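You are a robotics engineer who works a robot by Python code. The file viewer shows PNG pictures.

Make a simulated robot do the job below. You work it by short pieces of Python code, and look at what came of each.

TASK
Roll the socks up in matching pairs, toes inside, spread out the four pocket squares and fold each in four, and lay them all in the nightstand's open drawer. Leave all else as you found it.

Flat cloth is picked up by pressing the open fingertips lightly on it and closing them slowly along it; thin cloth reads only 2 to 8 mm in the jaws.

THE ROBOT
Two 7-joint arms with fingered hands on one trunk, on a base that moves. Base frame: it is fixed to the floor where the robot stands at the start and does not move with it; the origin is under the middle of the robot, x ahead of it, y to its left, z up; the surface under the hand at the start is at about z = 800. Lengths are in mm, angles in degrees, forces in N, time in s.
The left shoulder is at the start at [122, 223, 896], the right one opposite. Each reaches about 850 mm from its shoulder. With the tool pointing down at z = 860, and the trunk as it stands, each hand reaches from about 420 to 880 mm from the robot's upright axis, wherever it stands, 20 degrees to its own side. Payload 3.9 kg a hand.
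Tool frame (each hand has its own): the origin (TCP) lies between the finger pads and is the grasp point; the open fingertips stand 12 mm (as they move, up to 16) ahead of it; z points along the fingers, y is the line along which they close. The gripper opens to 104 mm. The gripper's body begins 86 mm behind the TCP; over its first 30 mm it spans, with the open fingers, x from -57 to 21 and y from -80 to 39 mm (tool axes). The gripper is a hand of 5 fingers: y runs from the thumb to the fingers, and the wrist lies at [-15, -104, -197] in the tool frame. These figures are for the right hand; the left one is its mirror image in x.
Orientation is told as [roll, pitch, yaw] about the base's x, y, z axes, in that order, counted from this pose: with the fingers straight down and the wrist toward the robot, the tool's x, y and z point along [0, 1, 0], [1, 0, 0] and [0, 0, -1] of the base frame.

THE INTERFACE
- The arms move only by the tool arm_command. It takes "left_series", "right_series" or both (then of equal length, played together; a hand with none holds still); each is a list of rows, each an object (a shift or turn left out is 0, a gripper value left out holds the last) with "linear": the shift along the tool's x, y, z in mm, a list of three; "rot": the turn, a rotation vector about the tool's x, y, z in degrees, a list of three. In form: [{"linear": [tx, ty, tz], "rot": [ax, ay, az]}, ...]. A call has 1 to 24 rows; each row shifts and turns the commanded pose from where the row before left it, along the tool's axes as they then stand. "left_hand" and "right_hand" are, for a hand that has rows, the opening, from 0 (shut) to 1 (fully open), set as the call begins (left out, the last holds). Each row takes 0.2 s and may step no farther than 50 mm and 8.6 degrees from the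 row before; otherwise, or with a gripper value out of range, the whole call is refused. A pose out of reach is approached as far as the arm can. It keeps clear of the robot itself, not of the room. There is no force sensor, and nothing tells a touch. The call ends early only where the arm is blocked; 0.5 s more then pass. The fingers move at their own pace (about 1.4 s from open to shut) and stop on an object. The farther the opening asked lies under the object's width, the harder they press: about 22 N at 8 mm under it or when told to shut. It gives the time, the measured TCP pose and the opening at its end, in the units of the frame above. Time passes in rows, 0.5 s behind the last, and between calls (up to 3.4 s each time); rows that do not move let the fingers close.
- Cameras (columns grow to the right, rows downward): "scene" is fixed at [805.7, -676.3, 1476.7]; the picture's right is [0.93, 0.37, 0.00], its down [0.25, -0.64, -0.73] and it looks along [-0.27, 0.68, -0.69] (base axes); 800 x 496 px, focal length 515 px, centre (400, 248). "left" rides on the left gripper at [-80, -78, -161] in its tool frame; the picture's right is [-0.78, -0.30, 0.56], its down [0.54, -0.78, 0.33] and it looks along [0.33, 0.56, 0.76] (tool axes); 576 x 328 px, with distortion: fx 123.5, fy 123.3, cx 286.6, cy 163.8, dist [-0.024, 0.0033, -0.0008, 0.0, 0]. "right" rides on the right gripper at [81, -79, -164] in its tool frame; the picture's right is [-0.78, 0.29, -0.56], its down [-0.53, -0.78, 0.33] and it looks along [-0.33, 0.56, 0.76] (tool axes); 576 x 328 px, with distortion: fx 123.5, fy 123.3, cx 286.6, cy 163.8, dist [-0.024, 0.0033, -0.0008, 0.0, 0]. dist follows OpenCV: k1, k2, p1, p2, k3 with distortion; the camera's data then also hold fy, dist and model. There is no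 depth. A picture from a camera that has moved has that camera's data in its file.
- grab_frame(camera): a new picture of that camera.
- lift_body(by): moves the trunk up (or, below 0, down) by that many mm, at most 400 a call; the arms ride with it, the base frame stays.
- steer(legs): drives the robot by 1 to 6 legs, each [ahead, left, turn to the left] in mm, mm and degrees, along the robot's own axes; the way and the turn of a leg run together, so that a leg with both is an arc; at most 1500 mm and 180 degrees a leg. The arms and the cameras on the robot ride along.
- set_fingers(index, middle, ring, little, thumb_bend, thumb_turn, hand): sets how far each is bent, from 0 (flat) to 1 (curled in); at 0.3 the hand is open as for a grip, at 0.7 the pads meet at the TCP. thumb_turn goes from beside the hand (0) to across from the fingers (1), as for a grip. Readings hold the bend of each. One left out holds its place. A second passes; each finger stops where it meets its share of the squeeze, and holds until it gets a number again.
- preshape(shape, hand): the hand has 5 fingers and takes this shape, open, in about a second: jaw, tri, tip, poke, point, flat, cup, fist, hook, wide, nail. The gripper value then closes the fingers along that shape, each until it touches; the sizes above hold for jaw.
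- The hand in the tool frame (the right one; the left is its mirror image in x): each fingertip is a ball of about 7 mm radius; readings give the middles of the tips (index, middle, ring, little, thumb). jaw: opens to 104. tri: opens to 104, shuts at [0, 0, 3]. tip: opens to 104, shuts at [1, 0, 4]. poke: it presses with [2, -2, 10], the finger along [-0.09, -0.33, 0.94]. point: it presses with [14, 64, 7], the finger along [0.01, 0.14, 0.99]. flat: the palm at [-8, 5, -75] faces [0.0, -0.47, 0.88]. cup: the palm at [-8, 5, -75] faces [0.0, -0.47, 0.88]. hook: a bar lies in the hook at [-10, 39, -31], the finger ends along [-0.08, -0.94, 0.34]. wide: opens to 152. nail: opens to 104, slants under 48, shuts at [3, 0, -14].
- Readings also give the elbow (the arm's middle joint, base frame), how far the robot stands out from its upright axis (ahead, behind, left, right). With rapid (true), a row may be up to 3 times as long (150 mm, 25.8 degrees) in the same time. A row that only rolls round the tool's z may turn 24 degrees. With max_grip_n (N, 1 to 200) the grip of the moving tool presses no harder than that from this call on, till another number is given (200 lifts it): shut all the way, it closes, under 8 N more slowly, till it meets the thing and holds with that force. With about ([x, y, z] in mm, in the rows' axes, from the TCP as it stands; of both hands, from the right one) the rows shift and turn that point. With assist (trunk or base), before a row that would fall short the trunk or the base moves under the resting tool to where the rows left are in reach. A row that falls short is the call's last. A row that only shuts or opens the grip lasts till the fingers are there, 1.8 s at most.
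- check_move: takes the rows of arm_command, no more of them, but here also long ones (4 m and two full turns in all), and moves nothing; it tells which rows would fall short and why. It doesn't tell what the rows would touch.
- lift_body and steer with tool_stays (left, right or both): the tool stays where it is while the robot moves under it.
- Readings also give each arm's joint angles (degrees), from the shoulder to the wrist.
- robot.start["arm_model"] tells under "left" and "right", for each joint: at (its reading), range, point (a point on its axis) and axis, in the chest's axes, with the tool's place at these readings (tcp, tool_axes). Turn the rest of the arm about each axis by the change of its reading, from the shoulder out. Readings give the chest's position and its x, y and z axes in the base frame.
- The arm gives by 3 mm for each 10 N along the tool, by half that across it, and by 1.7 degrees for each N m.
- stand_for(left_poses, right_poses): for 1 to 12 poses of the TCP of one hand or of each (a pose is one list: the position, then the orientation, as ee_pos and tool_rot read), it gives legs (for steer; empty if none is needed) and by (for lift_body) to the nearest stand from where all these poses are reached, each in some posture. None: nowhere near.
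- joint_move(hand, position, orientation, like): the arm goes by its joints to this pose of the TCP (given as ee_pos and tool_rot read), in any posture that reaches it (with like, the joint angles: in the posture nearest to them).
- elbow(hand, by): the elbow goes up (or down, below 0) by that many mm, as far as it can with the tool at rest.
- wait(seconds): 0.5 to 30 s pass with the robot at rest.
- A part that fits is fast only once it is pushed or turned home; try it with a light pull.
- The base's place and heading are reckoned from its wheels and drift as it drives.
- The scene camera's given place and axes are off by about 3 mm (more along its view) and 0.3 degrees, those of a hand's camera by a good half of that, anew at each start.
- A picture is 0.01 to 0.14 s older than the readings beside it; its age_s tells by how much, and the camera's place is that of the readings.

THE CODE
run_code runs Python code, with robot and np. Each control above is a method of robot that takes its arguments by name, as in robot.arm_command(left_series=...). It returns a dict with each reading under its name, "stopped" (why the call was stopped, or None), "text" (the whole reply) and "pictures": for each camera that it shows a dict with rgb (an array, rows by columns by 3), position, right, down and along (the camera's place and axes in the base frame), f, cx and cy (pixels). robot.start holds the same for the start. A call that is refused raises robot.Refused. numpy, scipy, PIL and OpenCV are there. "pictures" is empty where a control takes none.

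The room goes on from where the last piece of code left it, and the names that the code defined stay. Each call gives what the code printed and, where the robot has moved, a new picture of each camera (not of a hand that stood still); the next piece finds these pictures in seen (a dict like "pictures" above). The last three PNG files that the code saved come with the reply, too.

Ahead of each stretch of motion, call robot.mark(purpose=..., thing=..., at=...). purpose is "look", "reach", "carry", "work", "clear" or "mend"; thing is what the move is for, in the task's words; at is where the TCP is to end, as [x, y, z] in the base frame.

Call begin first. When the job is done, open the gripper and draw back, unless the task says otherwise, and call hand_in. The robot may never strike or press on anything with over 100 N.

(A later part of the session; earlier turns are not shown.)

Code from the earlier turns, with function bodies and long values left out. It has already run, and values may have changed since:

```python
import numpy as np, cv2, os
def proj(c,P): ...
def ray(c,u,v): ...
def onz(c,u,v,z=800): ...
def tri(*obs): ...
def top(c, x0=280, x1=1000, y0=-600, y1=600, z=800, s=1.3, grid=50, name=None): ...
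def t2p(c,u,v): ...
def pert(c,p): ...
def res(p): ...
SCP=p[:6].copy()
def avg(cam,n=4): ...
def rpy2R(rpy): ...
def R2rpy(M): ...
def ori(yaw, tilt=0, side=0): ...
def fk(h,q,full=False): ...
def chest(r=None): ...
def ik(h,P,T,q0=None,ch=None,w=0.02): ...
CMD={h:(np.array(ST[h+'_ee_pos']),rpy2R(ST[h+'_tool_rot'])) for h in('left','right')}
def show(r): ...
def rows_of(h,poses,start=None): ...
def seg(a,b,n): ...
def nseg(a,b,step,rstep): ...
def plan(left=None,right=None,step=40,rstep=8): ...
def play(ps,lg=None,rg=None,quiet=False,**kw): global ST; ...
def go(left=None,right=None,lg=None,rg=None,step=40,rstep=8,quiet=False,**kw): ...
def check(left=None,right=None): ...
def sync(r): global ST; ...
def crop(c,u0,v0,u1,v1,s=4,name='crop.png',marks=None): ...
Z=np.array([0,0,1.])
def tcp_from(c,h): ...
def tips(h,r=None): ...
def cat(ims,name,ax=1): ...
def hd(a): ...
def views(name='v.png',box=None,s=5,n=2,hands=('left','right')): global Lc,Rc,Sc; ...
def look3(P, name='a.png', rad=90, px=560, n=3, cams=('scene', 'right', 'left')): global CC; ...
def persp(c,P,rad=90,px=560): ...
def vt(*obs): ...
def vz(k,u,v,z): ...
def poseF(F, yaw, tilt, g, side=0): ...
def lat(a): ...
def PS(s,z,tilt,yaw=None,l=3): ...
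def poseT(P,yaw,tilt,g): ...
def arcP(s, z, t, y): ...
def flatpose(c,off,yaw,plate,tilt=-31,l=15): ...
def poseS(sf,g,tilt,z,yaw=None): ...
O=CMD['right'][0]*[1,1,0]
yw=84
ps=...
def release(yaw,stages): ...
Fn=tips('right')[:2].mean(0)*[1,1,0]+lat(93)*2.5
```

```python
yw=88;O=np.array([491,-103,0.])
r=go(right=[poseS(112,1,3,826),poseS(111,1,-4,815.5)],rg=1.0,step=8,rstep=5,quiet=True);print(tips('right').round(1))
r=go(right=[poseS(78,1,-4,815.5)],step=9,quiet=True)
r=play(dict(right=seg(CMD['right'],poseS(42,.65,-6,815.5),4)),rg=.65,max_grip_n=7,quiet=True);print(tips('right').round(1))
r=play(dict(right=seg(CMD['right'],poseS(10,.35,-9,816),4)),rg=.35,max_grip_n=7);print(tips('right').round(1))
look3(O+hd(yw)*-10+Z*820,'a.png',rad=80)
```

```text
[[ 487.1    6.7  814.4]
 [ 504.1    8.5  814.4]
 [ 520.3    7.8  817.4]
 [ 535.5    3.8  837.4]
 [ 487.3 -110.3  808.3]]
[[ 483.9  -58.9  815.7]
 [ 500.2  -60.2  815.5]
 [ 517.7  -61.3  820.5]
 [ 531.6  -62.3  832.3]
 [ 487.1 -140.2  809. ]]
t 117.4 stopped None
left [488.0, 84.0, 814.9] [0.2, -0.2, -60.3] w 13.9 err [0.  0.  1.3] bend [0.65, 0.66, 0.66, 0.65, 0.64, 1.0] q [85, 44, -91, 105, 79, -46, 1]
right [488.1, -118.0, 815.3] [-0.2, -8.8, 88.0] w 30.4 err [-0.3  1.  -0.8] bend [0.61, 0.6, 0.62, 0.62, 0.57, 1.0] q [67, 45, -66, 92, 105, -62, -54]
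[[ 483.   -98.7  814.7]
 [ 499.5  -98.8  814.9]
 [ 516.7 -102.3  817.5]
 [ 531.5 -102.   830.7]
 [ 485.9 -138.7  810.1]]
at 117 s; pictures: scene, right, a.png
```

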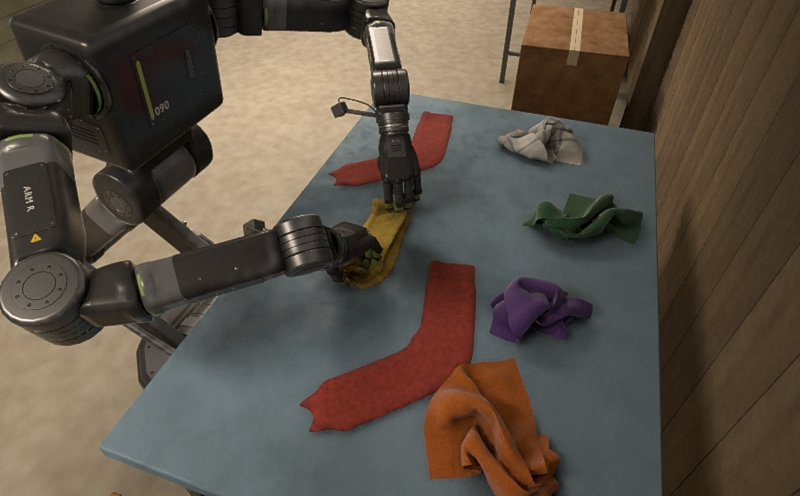

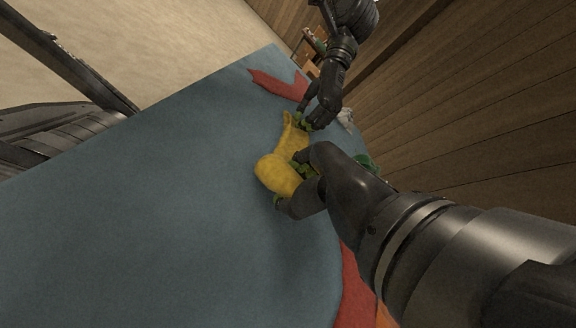

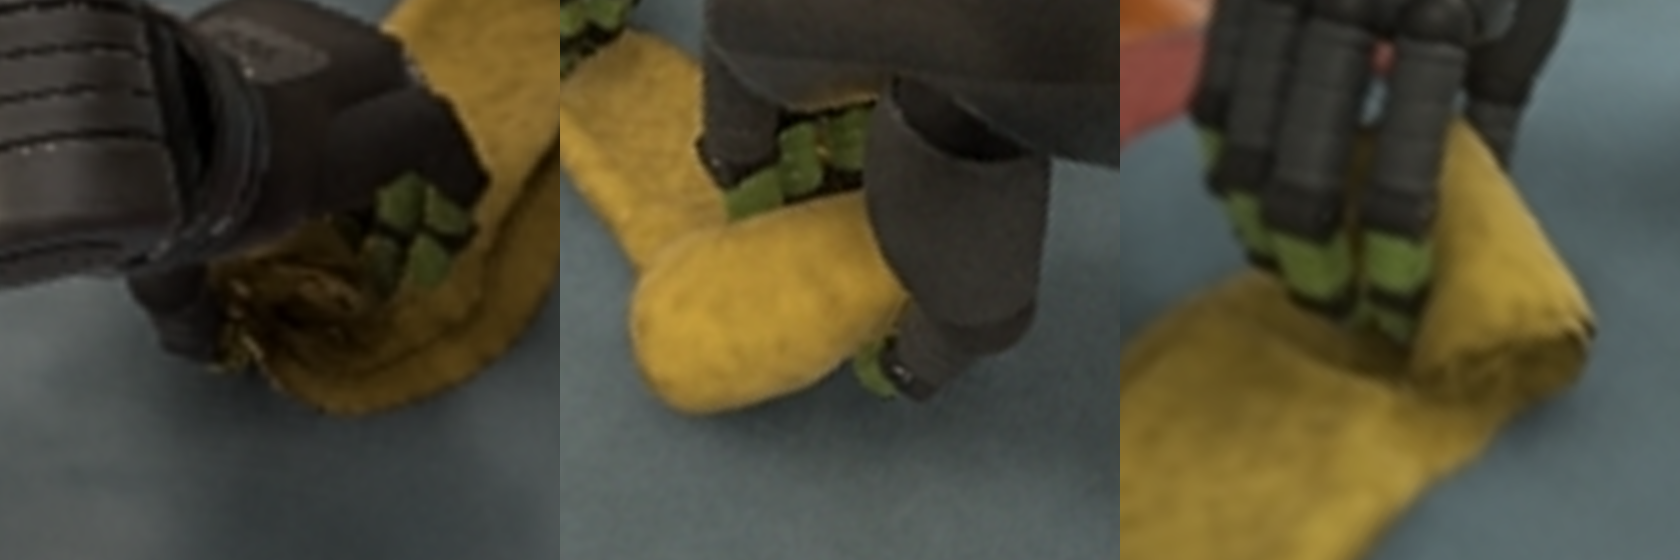

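```python
def avgf(cam,n):
    fs=[robot.grab_frame(camera=cam)['pictures'][cam] for _ in range(n)]
    c=dict(fs[-1]);c['rgb']=np.mean([f['rgb'] for f in fs],0).astype(np.float32)
    return pert(c,SCP) if cam=='scene' else c
def bright(c,gam=0.55,gain=1.25):
    c=dict(c);c['rgb']=np.clip(255*gain*(c['rgb']/255.)**gam-35,0,255).astype(np.uint8);return c
def look4(P,name='a.png',rad=50,px=560,n=8,cams=('scene','right','left')):
    global CC
    CC={};ims=[]
    for k in cams:
        c=bright(avgf(k,n));CC[k]=c;ims.append(persp(c,P,rad,px))
    cat(ims,name)
look4([500,-120,822],rad=55)
```

```text
at 117 s; pictures: a.png
```

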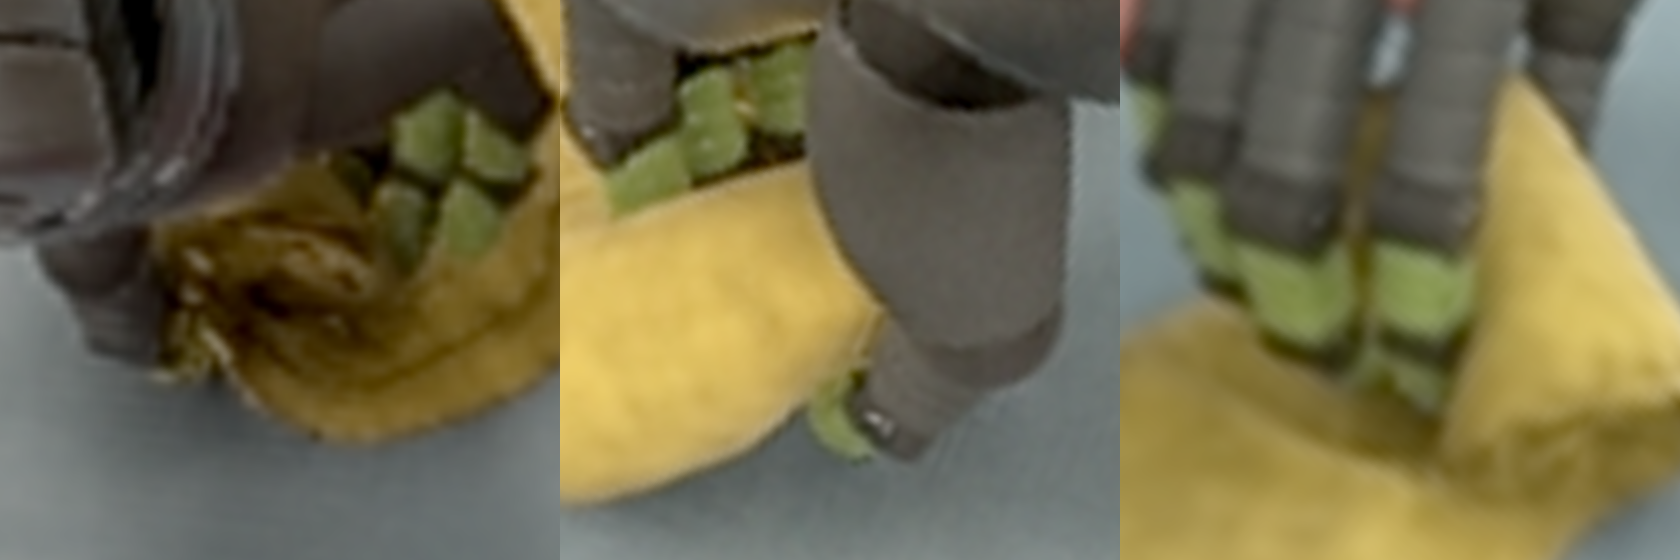

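```python
def rollstroke(C,yaw,yaw2=None,t0=-28,t1=52,rad=27,zc=826):
    # C: roll centre (xy); hand is already round the roll at tilt t0
    yaw2=yaw if yaw2 is None else yaw2
    C=np.array([C[0],C[1],0.]);h=rad*np.sin(np.radians(-t0))
    ps=[(C+Z*(zc+d),ori(yaw,t0)) for d in(1,2,3,4)]
    n=int(np.ceil((t1-t0)/8))
    for k in range(1,n+1):
        t=t0+(t1-t0)*k/n;y=yaw+(yaw2-yaw)*k/n
        s=h+rad*np.sin(np.radians(t))+7*np.radians(t-t0)
        z=max(zc-18+(rad+1)*np.cos(np.radians(t)),zc+6)
        ps.append((C+hd((yaw+y)/2)*s+Z*z,ori(y,t)))
    return play(dict(right=ps),rg=0,max_grip_n=7)
th0=tips('right')[4]*[1,1,0]
r=play(dict(right=[poseT(th0+Z*z,y,t,.38) for z,y,t in[(809,89,-15),(809,90,-22),(810,90,-28)]]),rg=.38,quiet=True);print(tips('right').round(1),r['right_ee_pos'])
C=CMD['right'][0]+hd(90)*-2
r=rollstroke(C,90,95);print(tips('right').round(1))
look3(C*[1,1,0]+hd(92)*35+Z*820,'b.png',rad=80)
```

```text
[[ 478.9  -90.1  834.2]
 [ 497.1  -89.7  833.7]
 [ 513.4  -90.6  837.5]
 [ 527.1  -95.8  849.8]
 [ 485.4 -138.9  809.8]] [485.4, -115.5, 825.6]
t 121.9 stopped None
left [487.9, 84.5, 815.2] [0.1, -0.3, -60.3] w 13.5 err [-0.1  0.5  1.6] bend [0.65, 0.65, 0.66, 0.65, 0.64, 1.0] q [85, 44, -91, 105, 79, -46, 1]
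right [483.8, -73.5, 830.9] [-0.3, 52.2, 94.6] w 0.0 err [-0.2  0.8 -1.1] bend [0.7, 0.71, 0.71, 0.72, 0.69, 1.0] q [91, 9, -95, 78, 80, -97, -25]
[[478.3 -75.6 827.3]
 [493.3 -73.6 826.6]
 [511.9 -71.  828.9]
 [526.3 -59.1 836.9]
 [486.5 -90.4 844.5]]
at 123 s; pictures: scene, right, b.png
```

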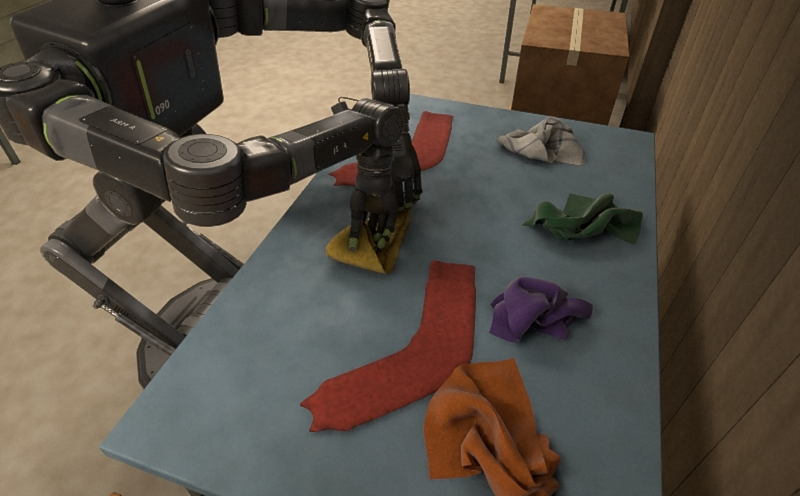

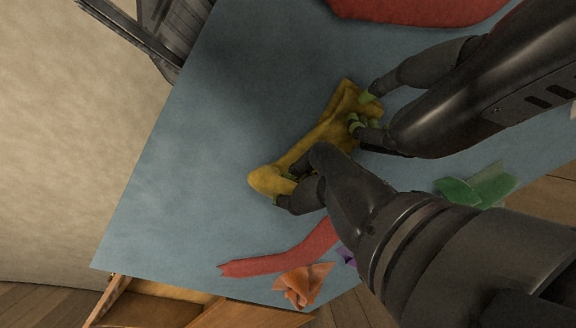

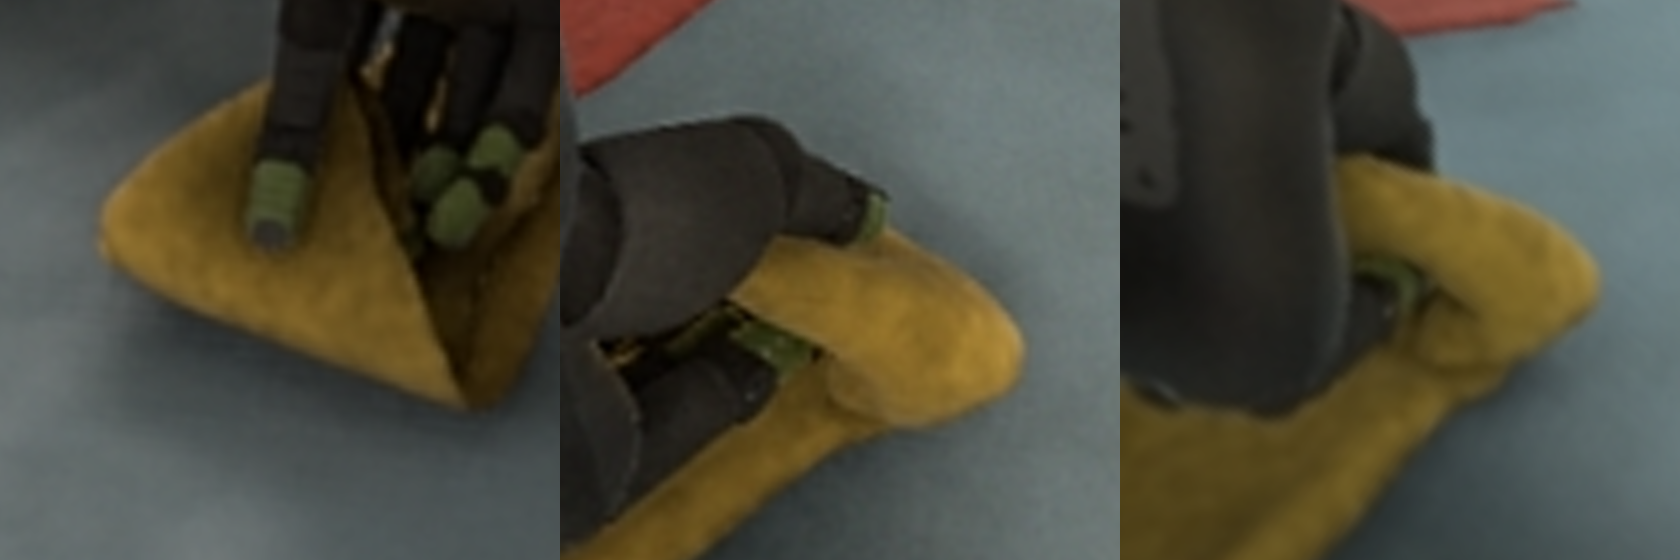

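```python
print('inner end',vt(('scene',102,225),('right',1020,365),('left',1595,275)))
print('J outer',vz('scene',470,405,803))
print('inner low',vt(('right',880,425),('left',1470,365)))
cat([top(CC[k],380,600,-160,130,820,2.4) for k in('scene','right')],'top.png')
look4([475,-85,822],rad=75)
```

```text
inner end (array([431.9, -94.9, 829. ]), [1.4, 2.3, 2.1])
J outer [547.6 -86.6 803. ]
inner low (array([448.8, -59.4, 818.9]), [3.0, 3.0])
at 123 s; pictures: top.png, a.png
```

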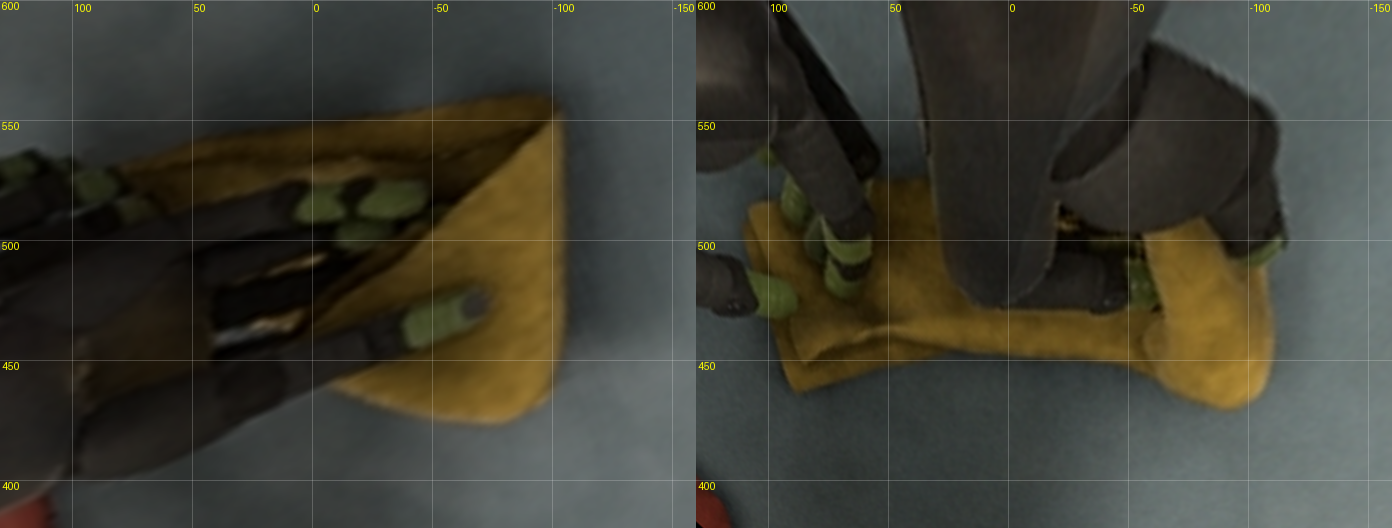

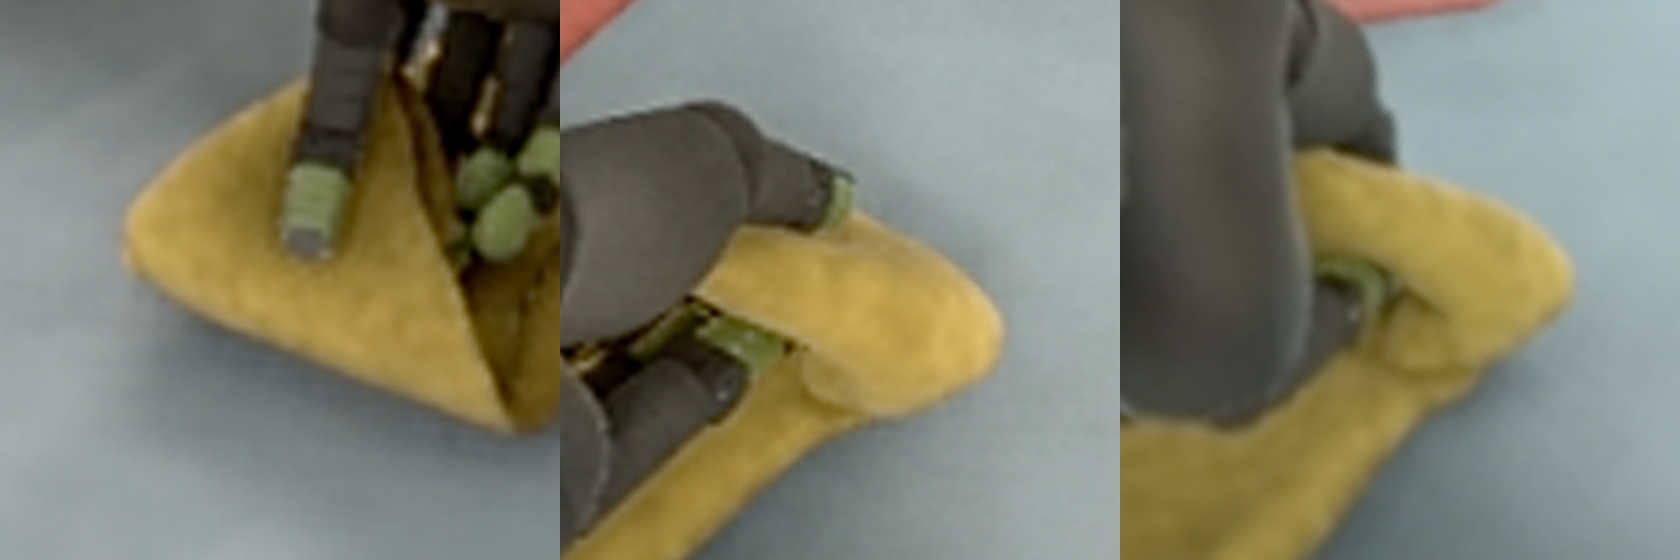

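```python
P,T=CMD['right']
r=go(right=[(P+[22,10,1],ori(88,46))],step=7,quiet=True)
look3([490,-70,820],'b.png',rad=80)
release(90,[(.2,[(0,843,38,.2),(0,840,30,.2),(0,837,24,.2)]),(.42,[(0,837,17,.36),(0,833,11,.42),(0,829,6,.42)])])
look3([490,-70,820],'a.png',rad=80)
```

```text
t 128.0 stopped None
left [488.1, 84.5, 815.0] [0.2, -0.3, -60.2] w 13.5 err [0.1 0.5 1.4] bend [0.65, 0.65, 0.66, 0.65, 0.64, 1.0] q [85, 44, -91, 105, 79, -46, 2]
right [506.1, -50.9, 828.3] [0.1, 6.1, 90.0] w 41.9 err [ 0.1  1.  -0.6] bend [0.54, 0.53, 0.53, 0.53, 0.54, 1.0] q [78, 29, -74, 85, 93, -70, -39]
[[500.5 -22.2 820.8]
 [516.5 -23.  820.8]
 [533.2 -22.3 823.5]
 [549.2 -18.7 836.7]
 [506.4 -81.  829.2]]
at 128 s; pictures: scene, right, b.png, a.png
```

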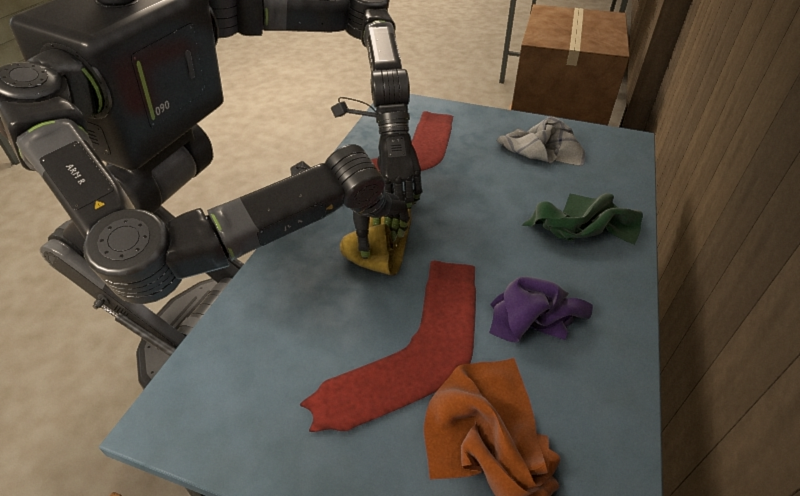

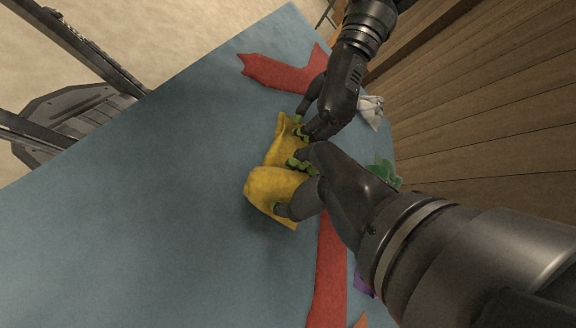

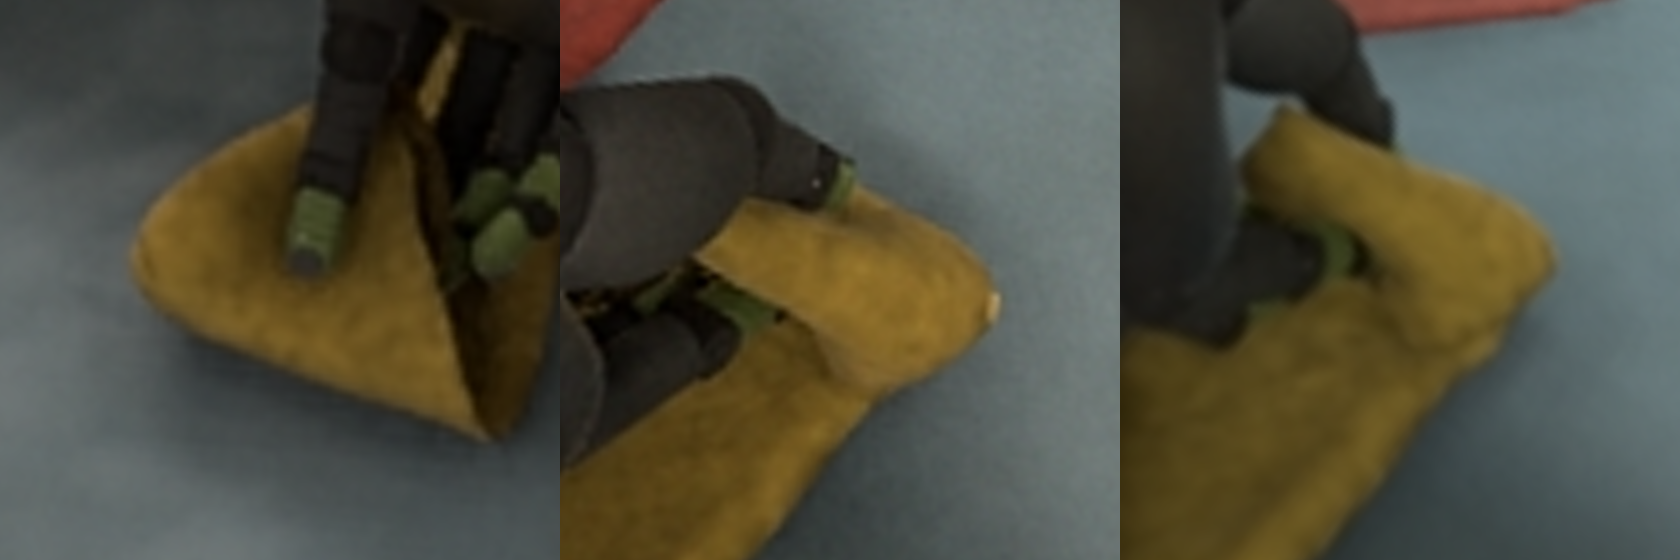

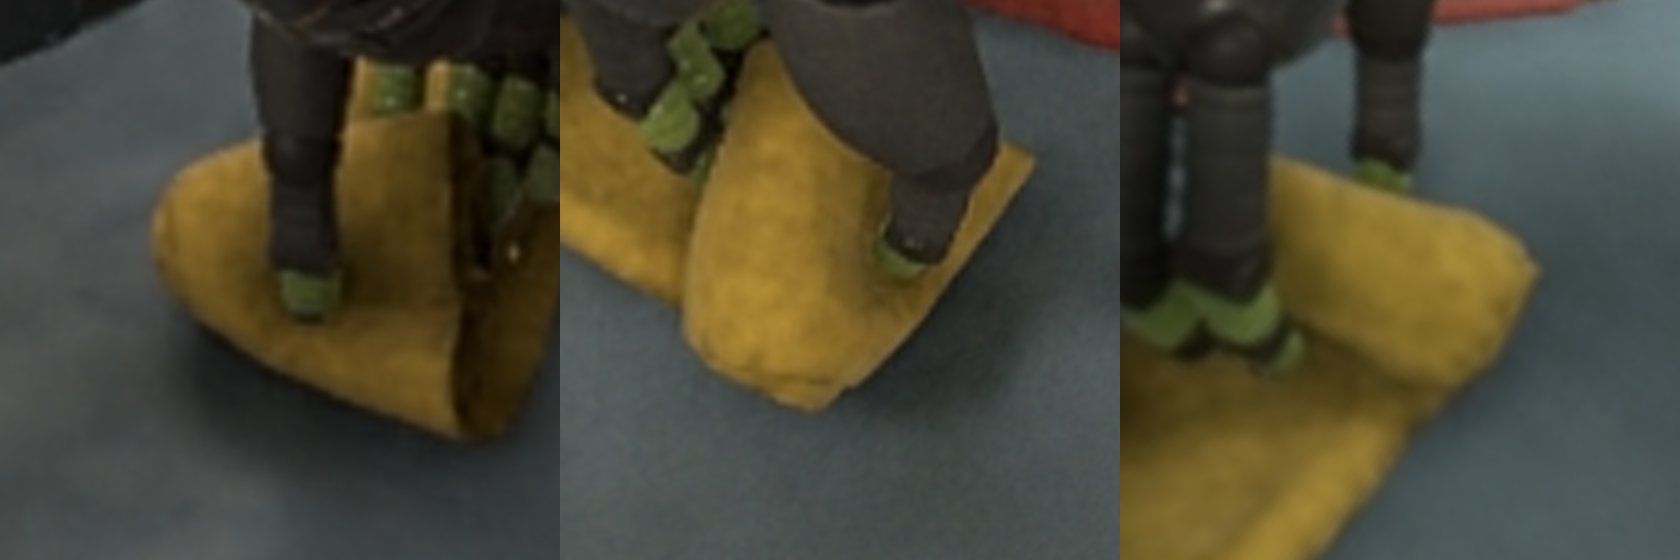

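```python
Fn=np.array([500,-20,0.])
r=play(dict(right=[poseF(np.array([x,-20,z]),91,t,.42) for x,z,t in[(506,826,13),(503,829,19)]]),quiet=True)
r=play(dict(right=[poseF(np.array([x,-20,z]),92,t,g) for x,z,t,g in[(498,830,15,.62),(494,830,9,.8)]]),rg=.8);print(tips('right').round(1))
look3([490,-65,820],'a.png',rad=80)
cat([top(CC[k],400,600,-160,130,815,2.4) for k in('scene','right')],'top.png')
```

```text
t 129.9 stopped None
left [488.1, 84.7, 814.9] [0.2, -0.3, -60.2] w 14.2 err [0.1 0.7 1.3] bend [0.65, 0.65, 0.66, 0.65, 0.64, 1.0] q [85, 44, -91, 105, 79, -46, 2]
right [495.8, -66.9, 841.2] [0.0, 9.2, 91.8] w 85.1 err [ 0.1  0.9 -0.6] bend [0.38, 0.38, 0.38, 0.39, 0.37, 0.99] q [81, 31, -76, 88, 94, -73, -38]
[[ 488.2  -19.4  829.6]
 [ 504.2  -18.2  829.6]
 [ 521.4  -18.9  832.9]
 [ 537.4  -14.9  848.2]
 [ 497.3 -115.5  846.4]]
at 130 s; pictures: scene, right, a.png, top.png
```

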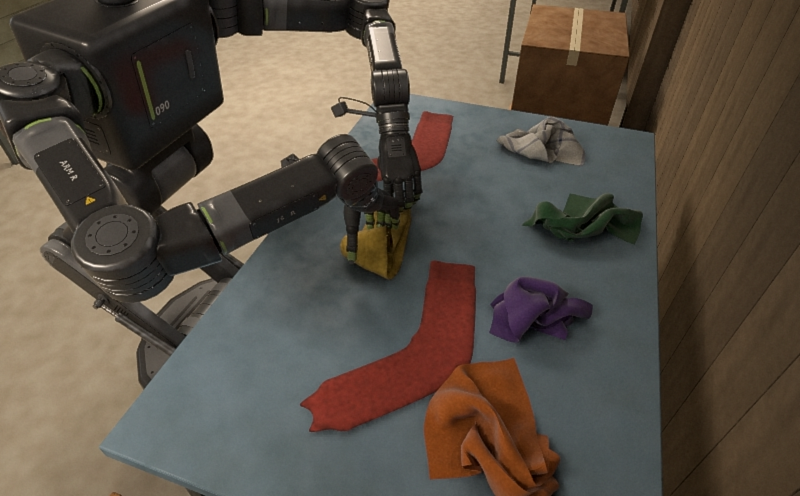

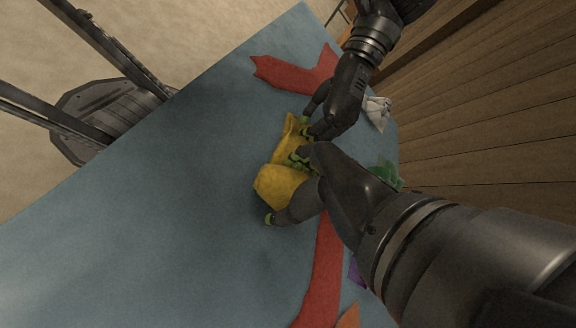

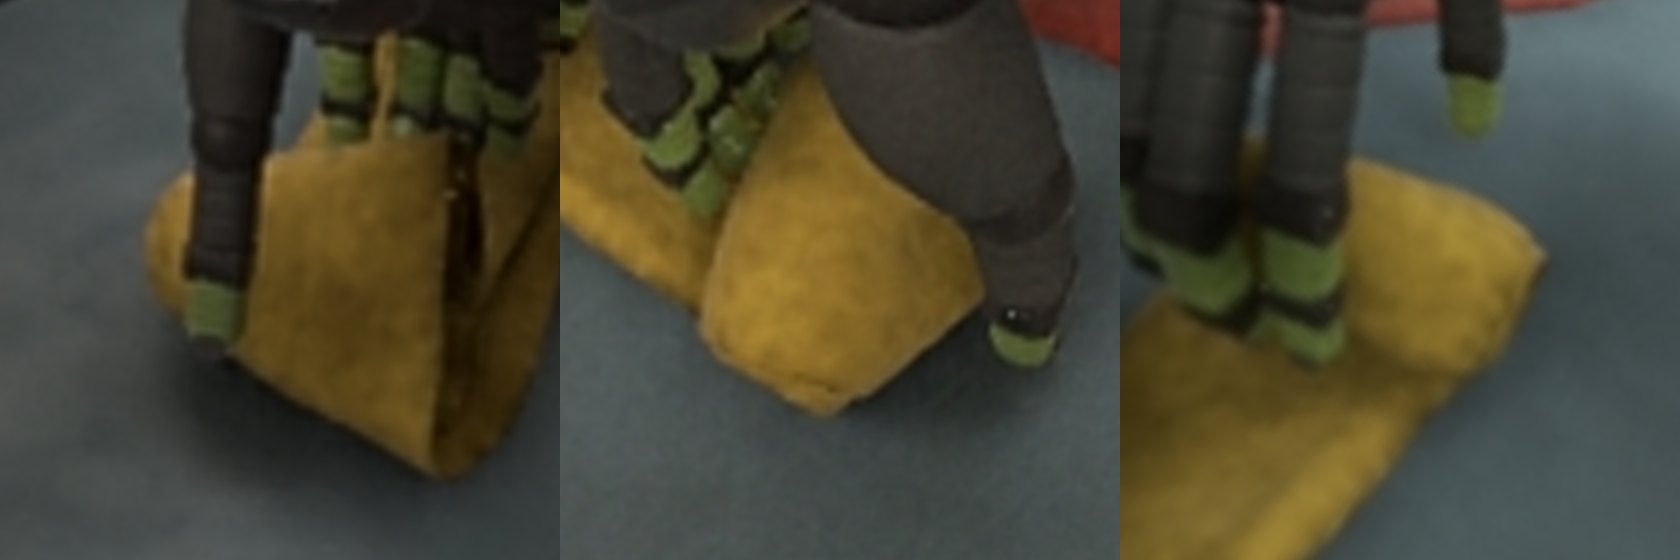

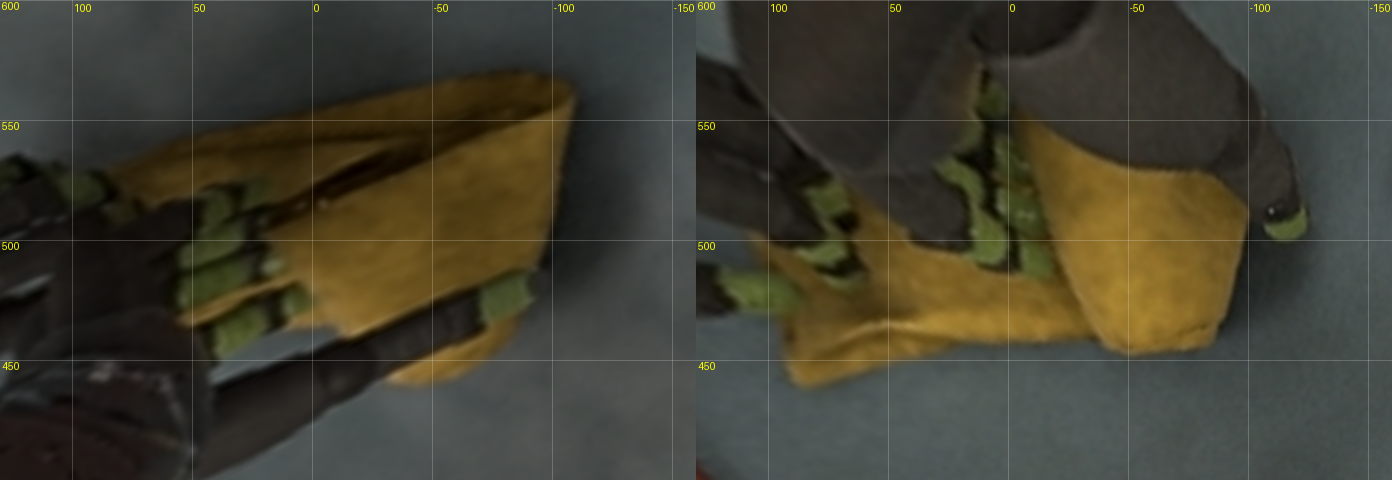

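```python
O=np.array([502,-97,0.]);yw=94
wl=[([488,88,840],ori(-60)),([470,235,890],ori(-62)),([470,235,890],ori(-62))]
Fa=O+hd(yw)*38+lat(yw)*2
wr=[poseF(O+hd(yw)*72+Z*856,92,-2,.4),poseF(Fa+Z*852,yw,-20,.4),poseF(Fa+Z*827,yw,-20.5,.4)]
r=go(left=wl,right=wr,rg=.4,step=[12,32,9]);print(tips('right').round(1))
ps=[PS(s,z,t,None,2) for s,z,t in[(15,819,-20),(18,821,-19),(21,823,-17),(24,825,-15),(26,827,-12)]]
r=play(dict(right=ps),rg=0,max_grip_n=7,quiet=True)
ps=[PS(s,z,t,None,2) for s,z,t in[(31,838,-6),(41,851,1),(56,862,8),(75,868,15),(95,869,22)]]
r=play(dict(right=ps));print(tips('right').round(1))
look3(O+hd(yw)*85+Z*830,'a.png',rad=85)
```

```text
t 133.4 stopped None
left [469.9, 235.8, 889.2] [0.2, 0.0, -62.1] w 12.5 err [-0.1  0.8 -0.8] bend [0.65, 0.65, 0.66, 0.65, 0.64, 1.0] q [89, 66, -83, 107, 102, -57, -26]
right [499.3, -86.1, 822.4] [0.1, -20.4, 93.7] w 40.9 err [-0.   1.   1.4] bend [0.54, 0.54, 0.54, 0.54, 0.54, 1.0] q [63, 39, -61, 82, 116, -65, -68]
[[ 490.9  -59.2  827.9]
 [ 508.1  -58.4  829.3]
 [ 524.6  -58.1  832.1]
 [ 540.5  -59.5  844. ]
 [ 499.9 -111.8  809.4]]
t 136.7 stopped None
left [470.0, 235.1, 889.3] [0.2, 0.0, -62.1] w 12.5 err [ 0.   0.1 -0.7] bend [0.65, 0.65, 0.66, 0.65, 0.64, 1.0] q [89, 66, -84, 107, 102, -57, -26]
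right [493.2, -1.8, 867.8] [-0.1, 22.1, 93.9] w 0.0 err [-0.2  0.6 -1.2] bend [0.68, 0.7, 0.71, 0.72, 0.69, 1.0] q [89, 15, -82, 80, 90, -82, -30]
[[ 4.872e+02 -8.000e-01  8.615e+02]
 [ 5.032e+02  1.300e+00  8.608e+02]
 [ 5.214e+02  4.000e-01  8.675e+02]
 [ 5.356e+02  7.500e+00  8.782e+02]
 [ 4.943e+02 -1.930e+01  8.695e+02]]
at 137 s; pictures: scene, right, left, a.png
```

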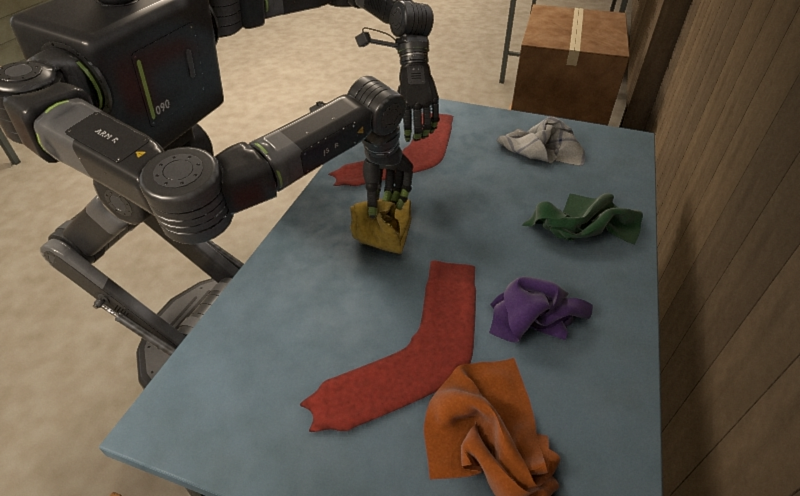

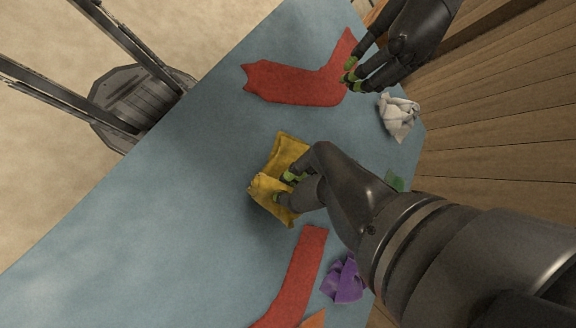

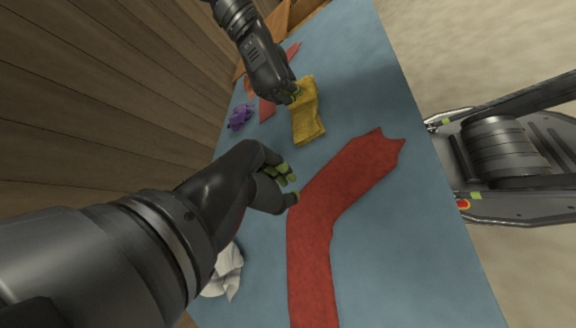

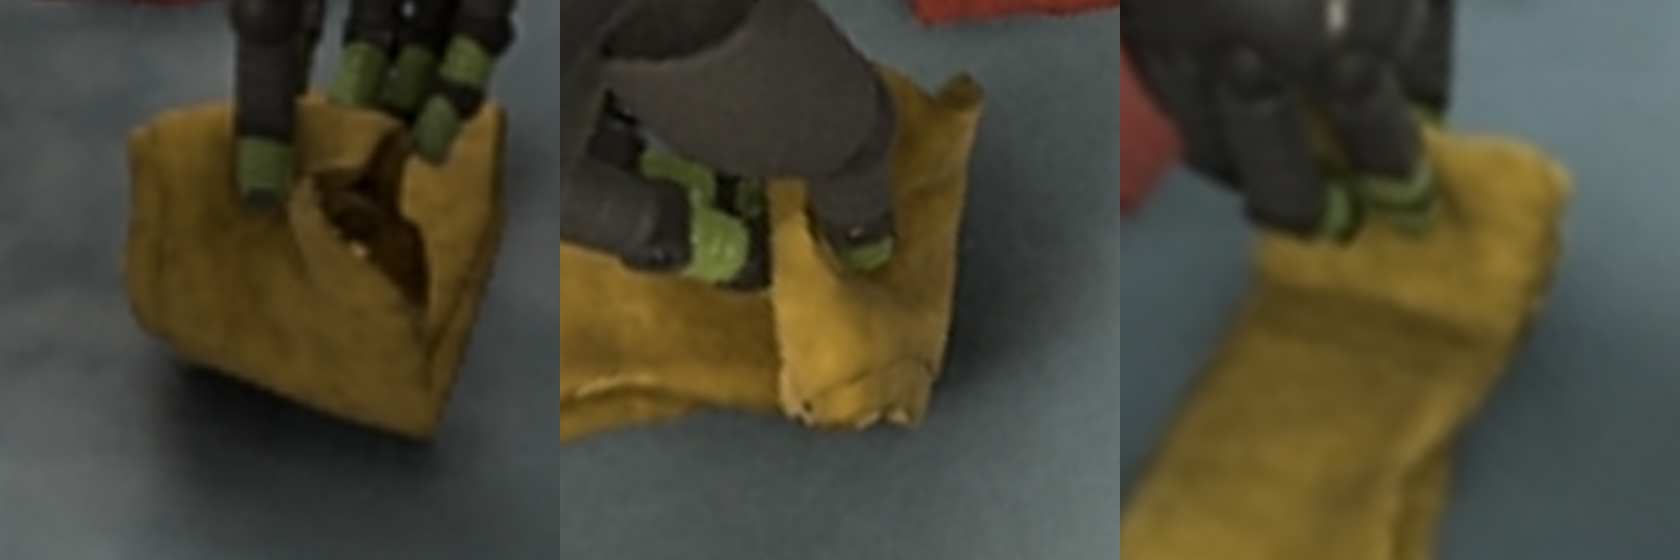

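```python
np.set_printoptions(suppress=True)
ps=[PS(s,z,t,97,2) for s,z,t in[(108,862,29),(119,851,36),(126,840,42),(128,834,46)]]
r=play(dict(right=ps),quiet=True);print(tips('right').round(1))
look3(O+hd(yw)*115+Z*820,'b.png',rad=85)
release(97,[(.2,[(0,843,38,.2),(0,841,30,.2),(0,838,24,.2)]),(.42,[(0,838,17,.36),(0,835,11,.42),(0,832,6,.42)])])
look3(O+hd(yw)*125+Z*820,'a.png',rad=85)
```

```text
[[485.4  29.5 826.7]
 [501.3  32.1 825.7]
 [519.2  35.  832.8]
 [532.6  46.6 840.1]
 [492.8  16.3 841.9]]
t 141.1 stopped None
left [470.0, 235.8, 889.2] [0.1, 0.0, -62.1] w 12.5 err [ 0.   0.8 -0.8] bend [0.65, 0.65, 0.66, 0.65, 0.64, 1.0] q [89, 66, -83, 107, 102, -57, -26]
right [489.0, 46.2, 831.6] [0.1, 6.4, 96.9] w 44.6 err [-0.2  0.6 -0.3] bend [0.53, 0.53, 0.53, 0.53, 0.52, 1.0] q [80, 15, -77, 79, 91, -71, -38]
[[479.4  73.2 824.3]
 [497.   76.5 824.5]
 [513.4  78.4 827.8]
 [527.9  83.2 839.5]
 [492.7  14.8 832.2]]
at 141 s; pictures: scene, right, b.png, a.png
```

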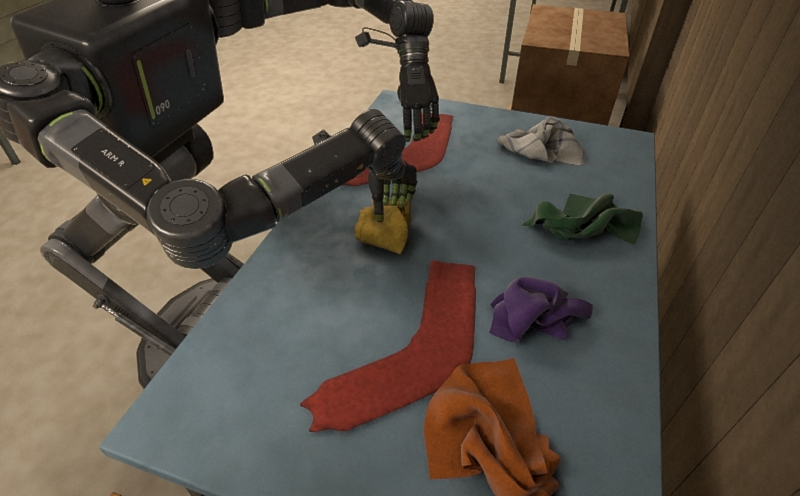

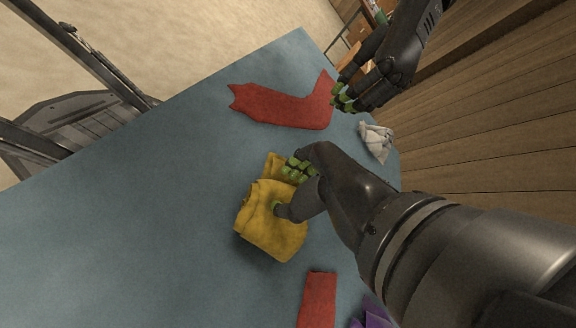

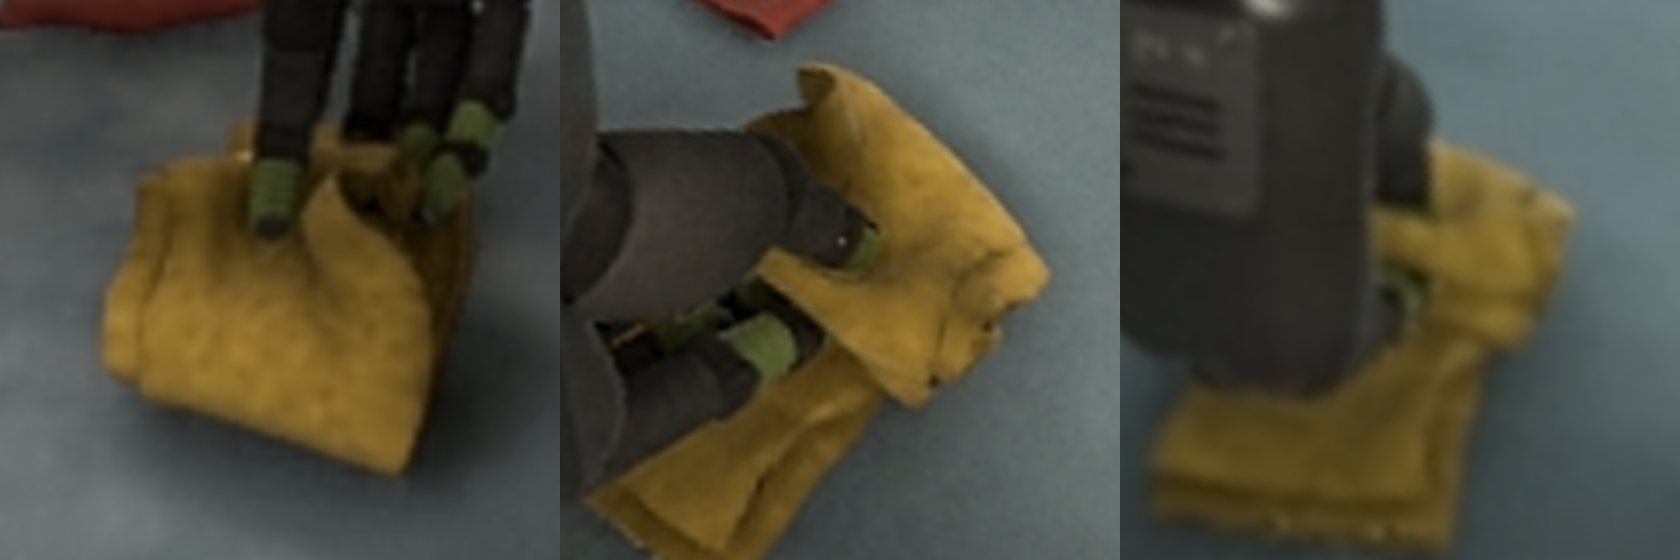

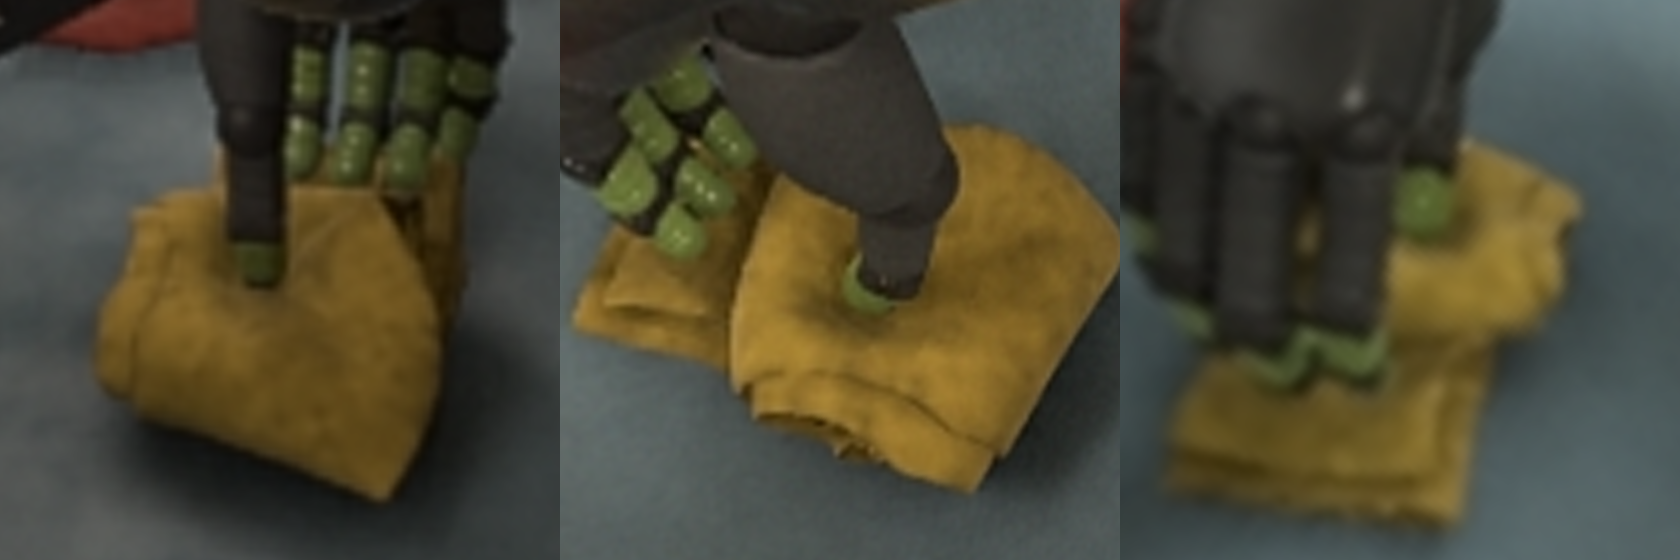

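```python
r=play(dict(right=[poseF(np.array([x,y,z]),97,t,.42) for x,y,z,t in[(486,76,833,12),(484,74,842,16)]]),quiet=True)
r=play(dict(right=[poseF(np.array([x,y,z]),96,t,g) for x,y,z,t,g in[(482,70,844,12,.65),(481,66,842,7,.88)]]),rg=.88);print(tips('right').round(1))
look3([485,20,820],'a.png',rad=85)
cat([top(CC[k],390,590,-90,140,815,2.6) for k in('scene','right')],'top.png')
```

```text
t 143.1 stopped None
left [470.1, 236.3, 889.1] [0.1, -0.1, -62.1] w 12.5 err [ 0.1  1.3 -0.9] bend [0.65, 0.65, 0.66, 0.65, 0.64, 1.0] q [89, 66, -83, 107, 102, -57, -26]
right [485.8, 15.3, 851.7] [-0.3, 7.3, 95.8] w 89.4 err [-0.7  1.4 -1. ] bend [0.35, 0.35, 0.36, 0.35, 0.36, 0.98] q [82, 20, -76, 84, 93, -72, -36]
[[474.2  66.4 841.3]
 [491.7  68.5 840.4]
 [508.6  69.4 845.4]
 [522.5  74.4 862.3]
 [491.2 -37.7 855.2]]
at 143 s; pictures: scene, right, a.png, top.png
```

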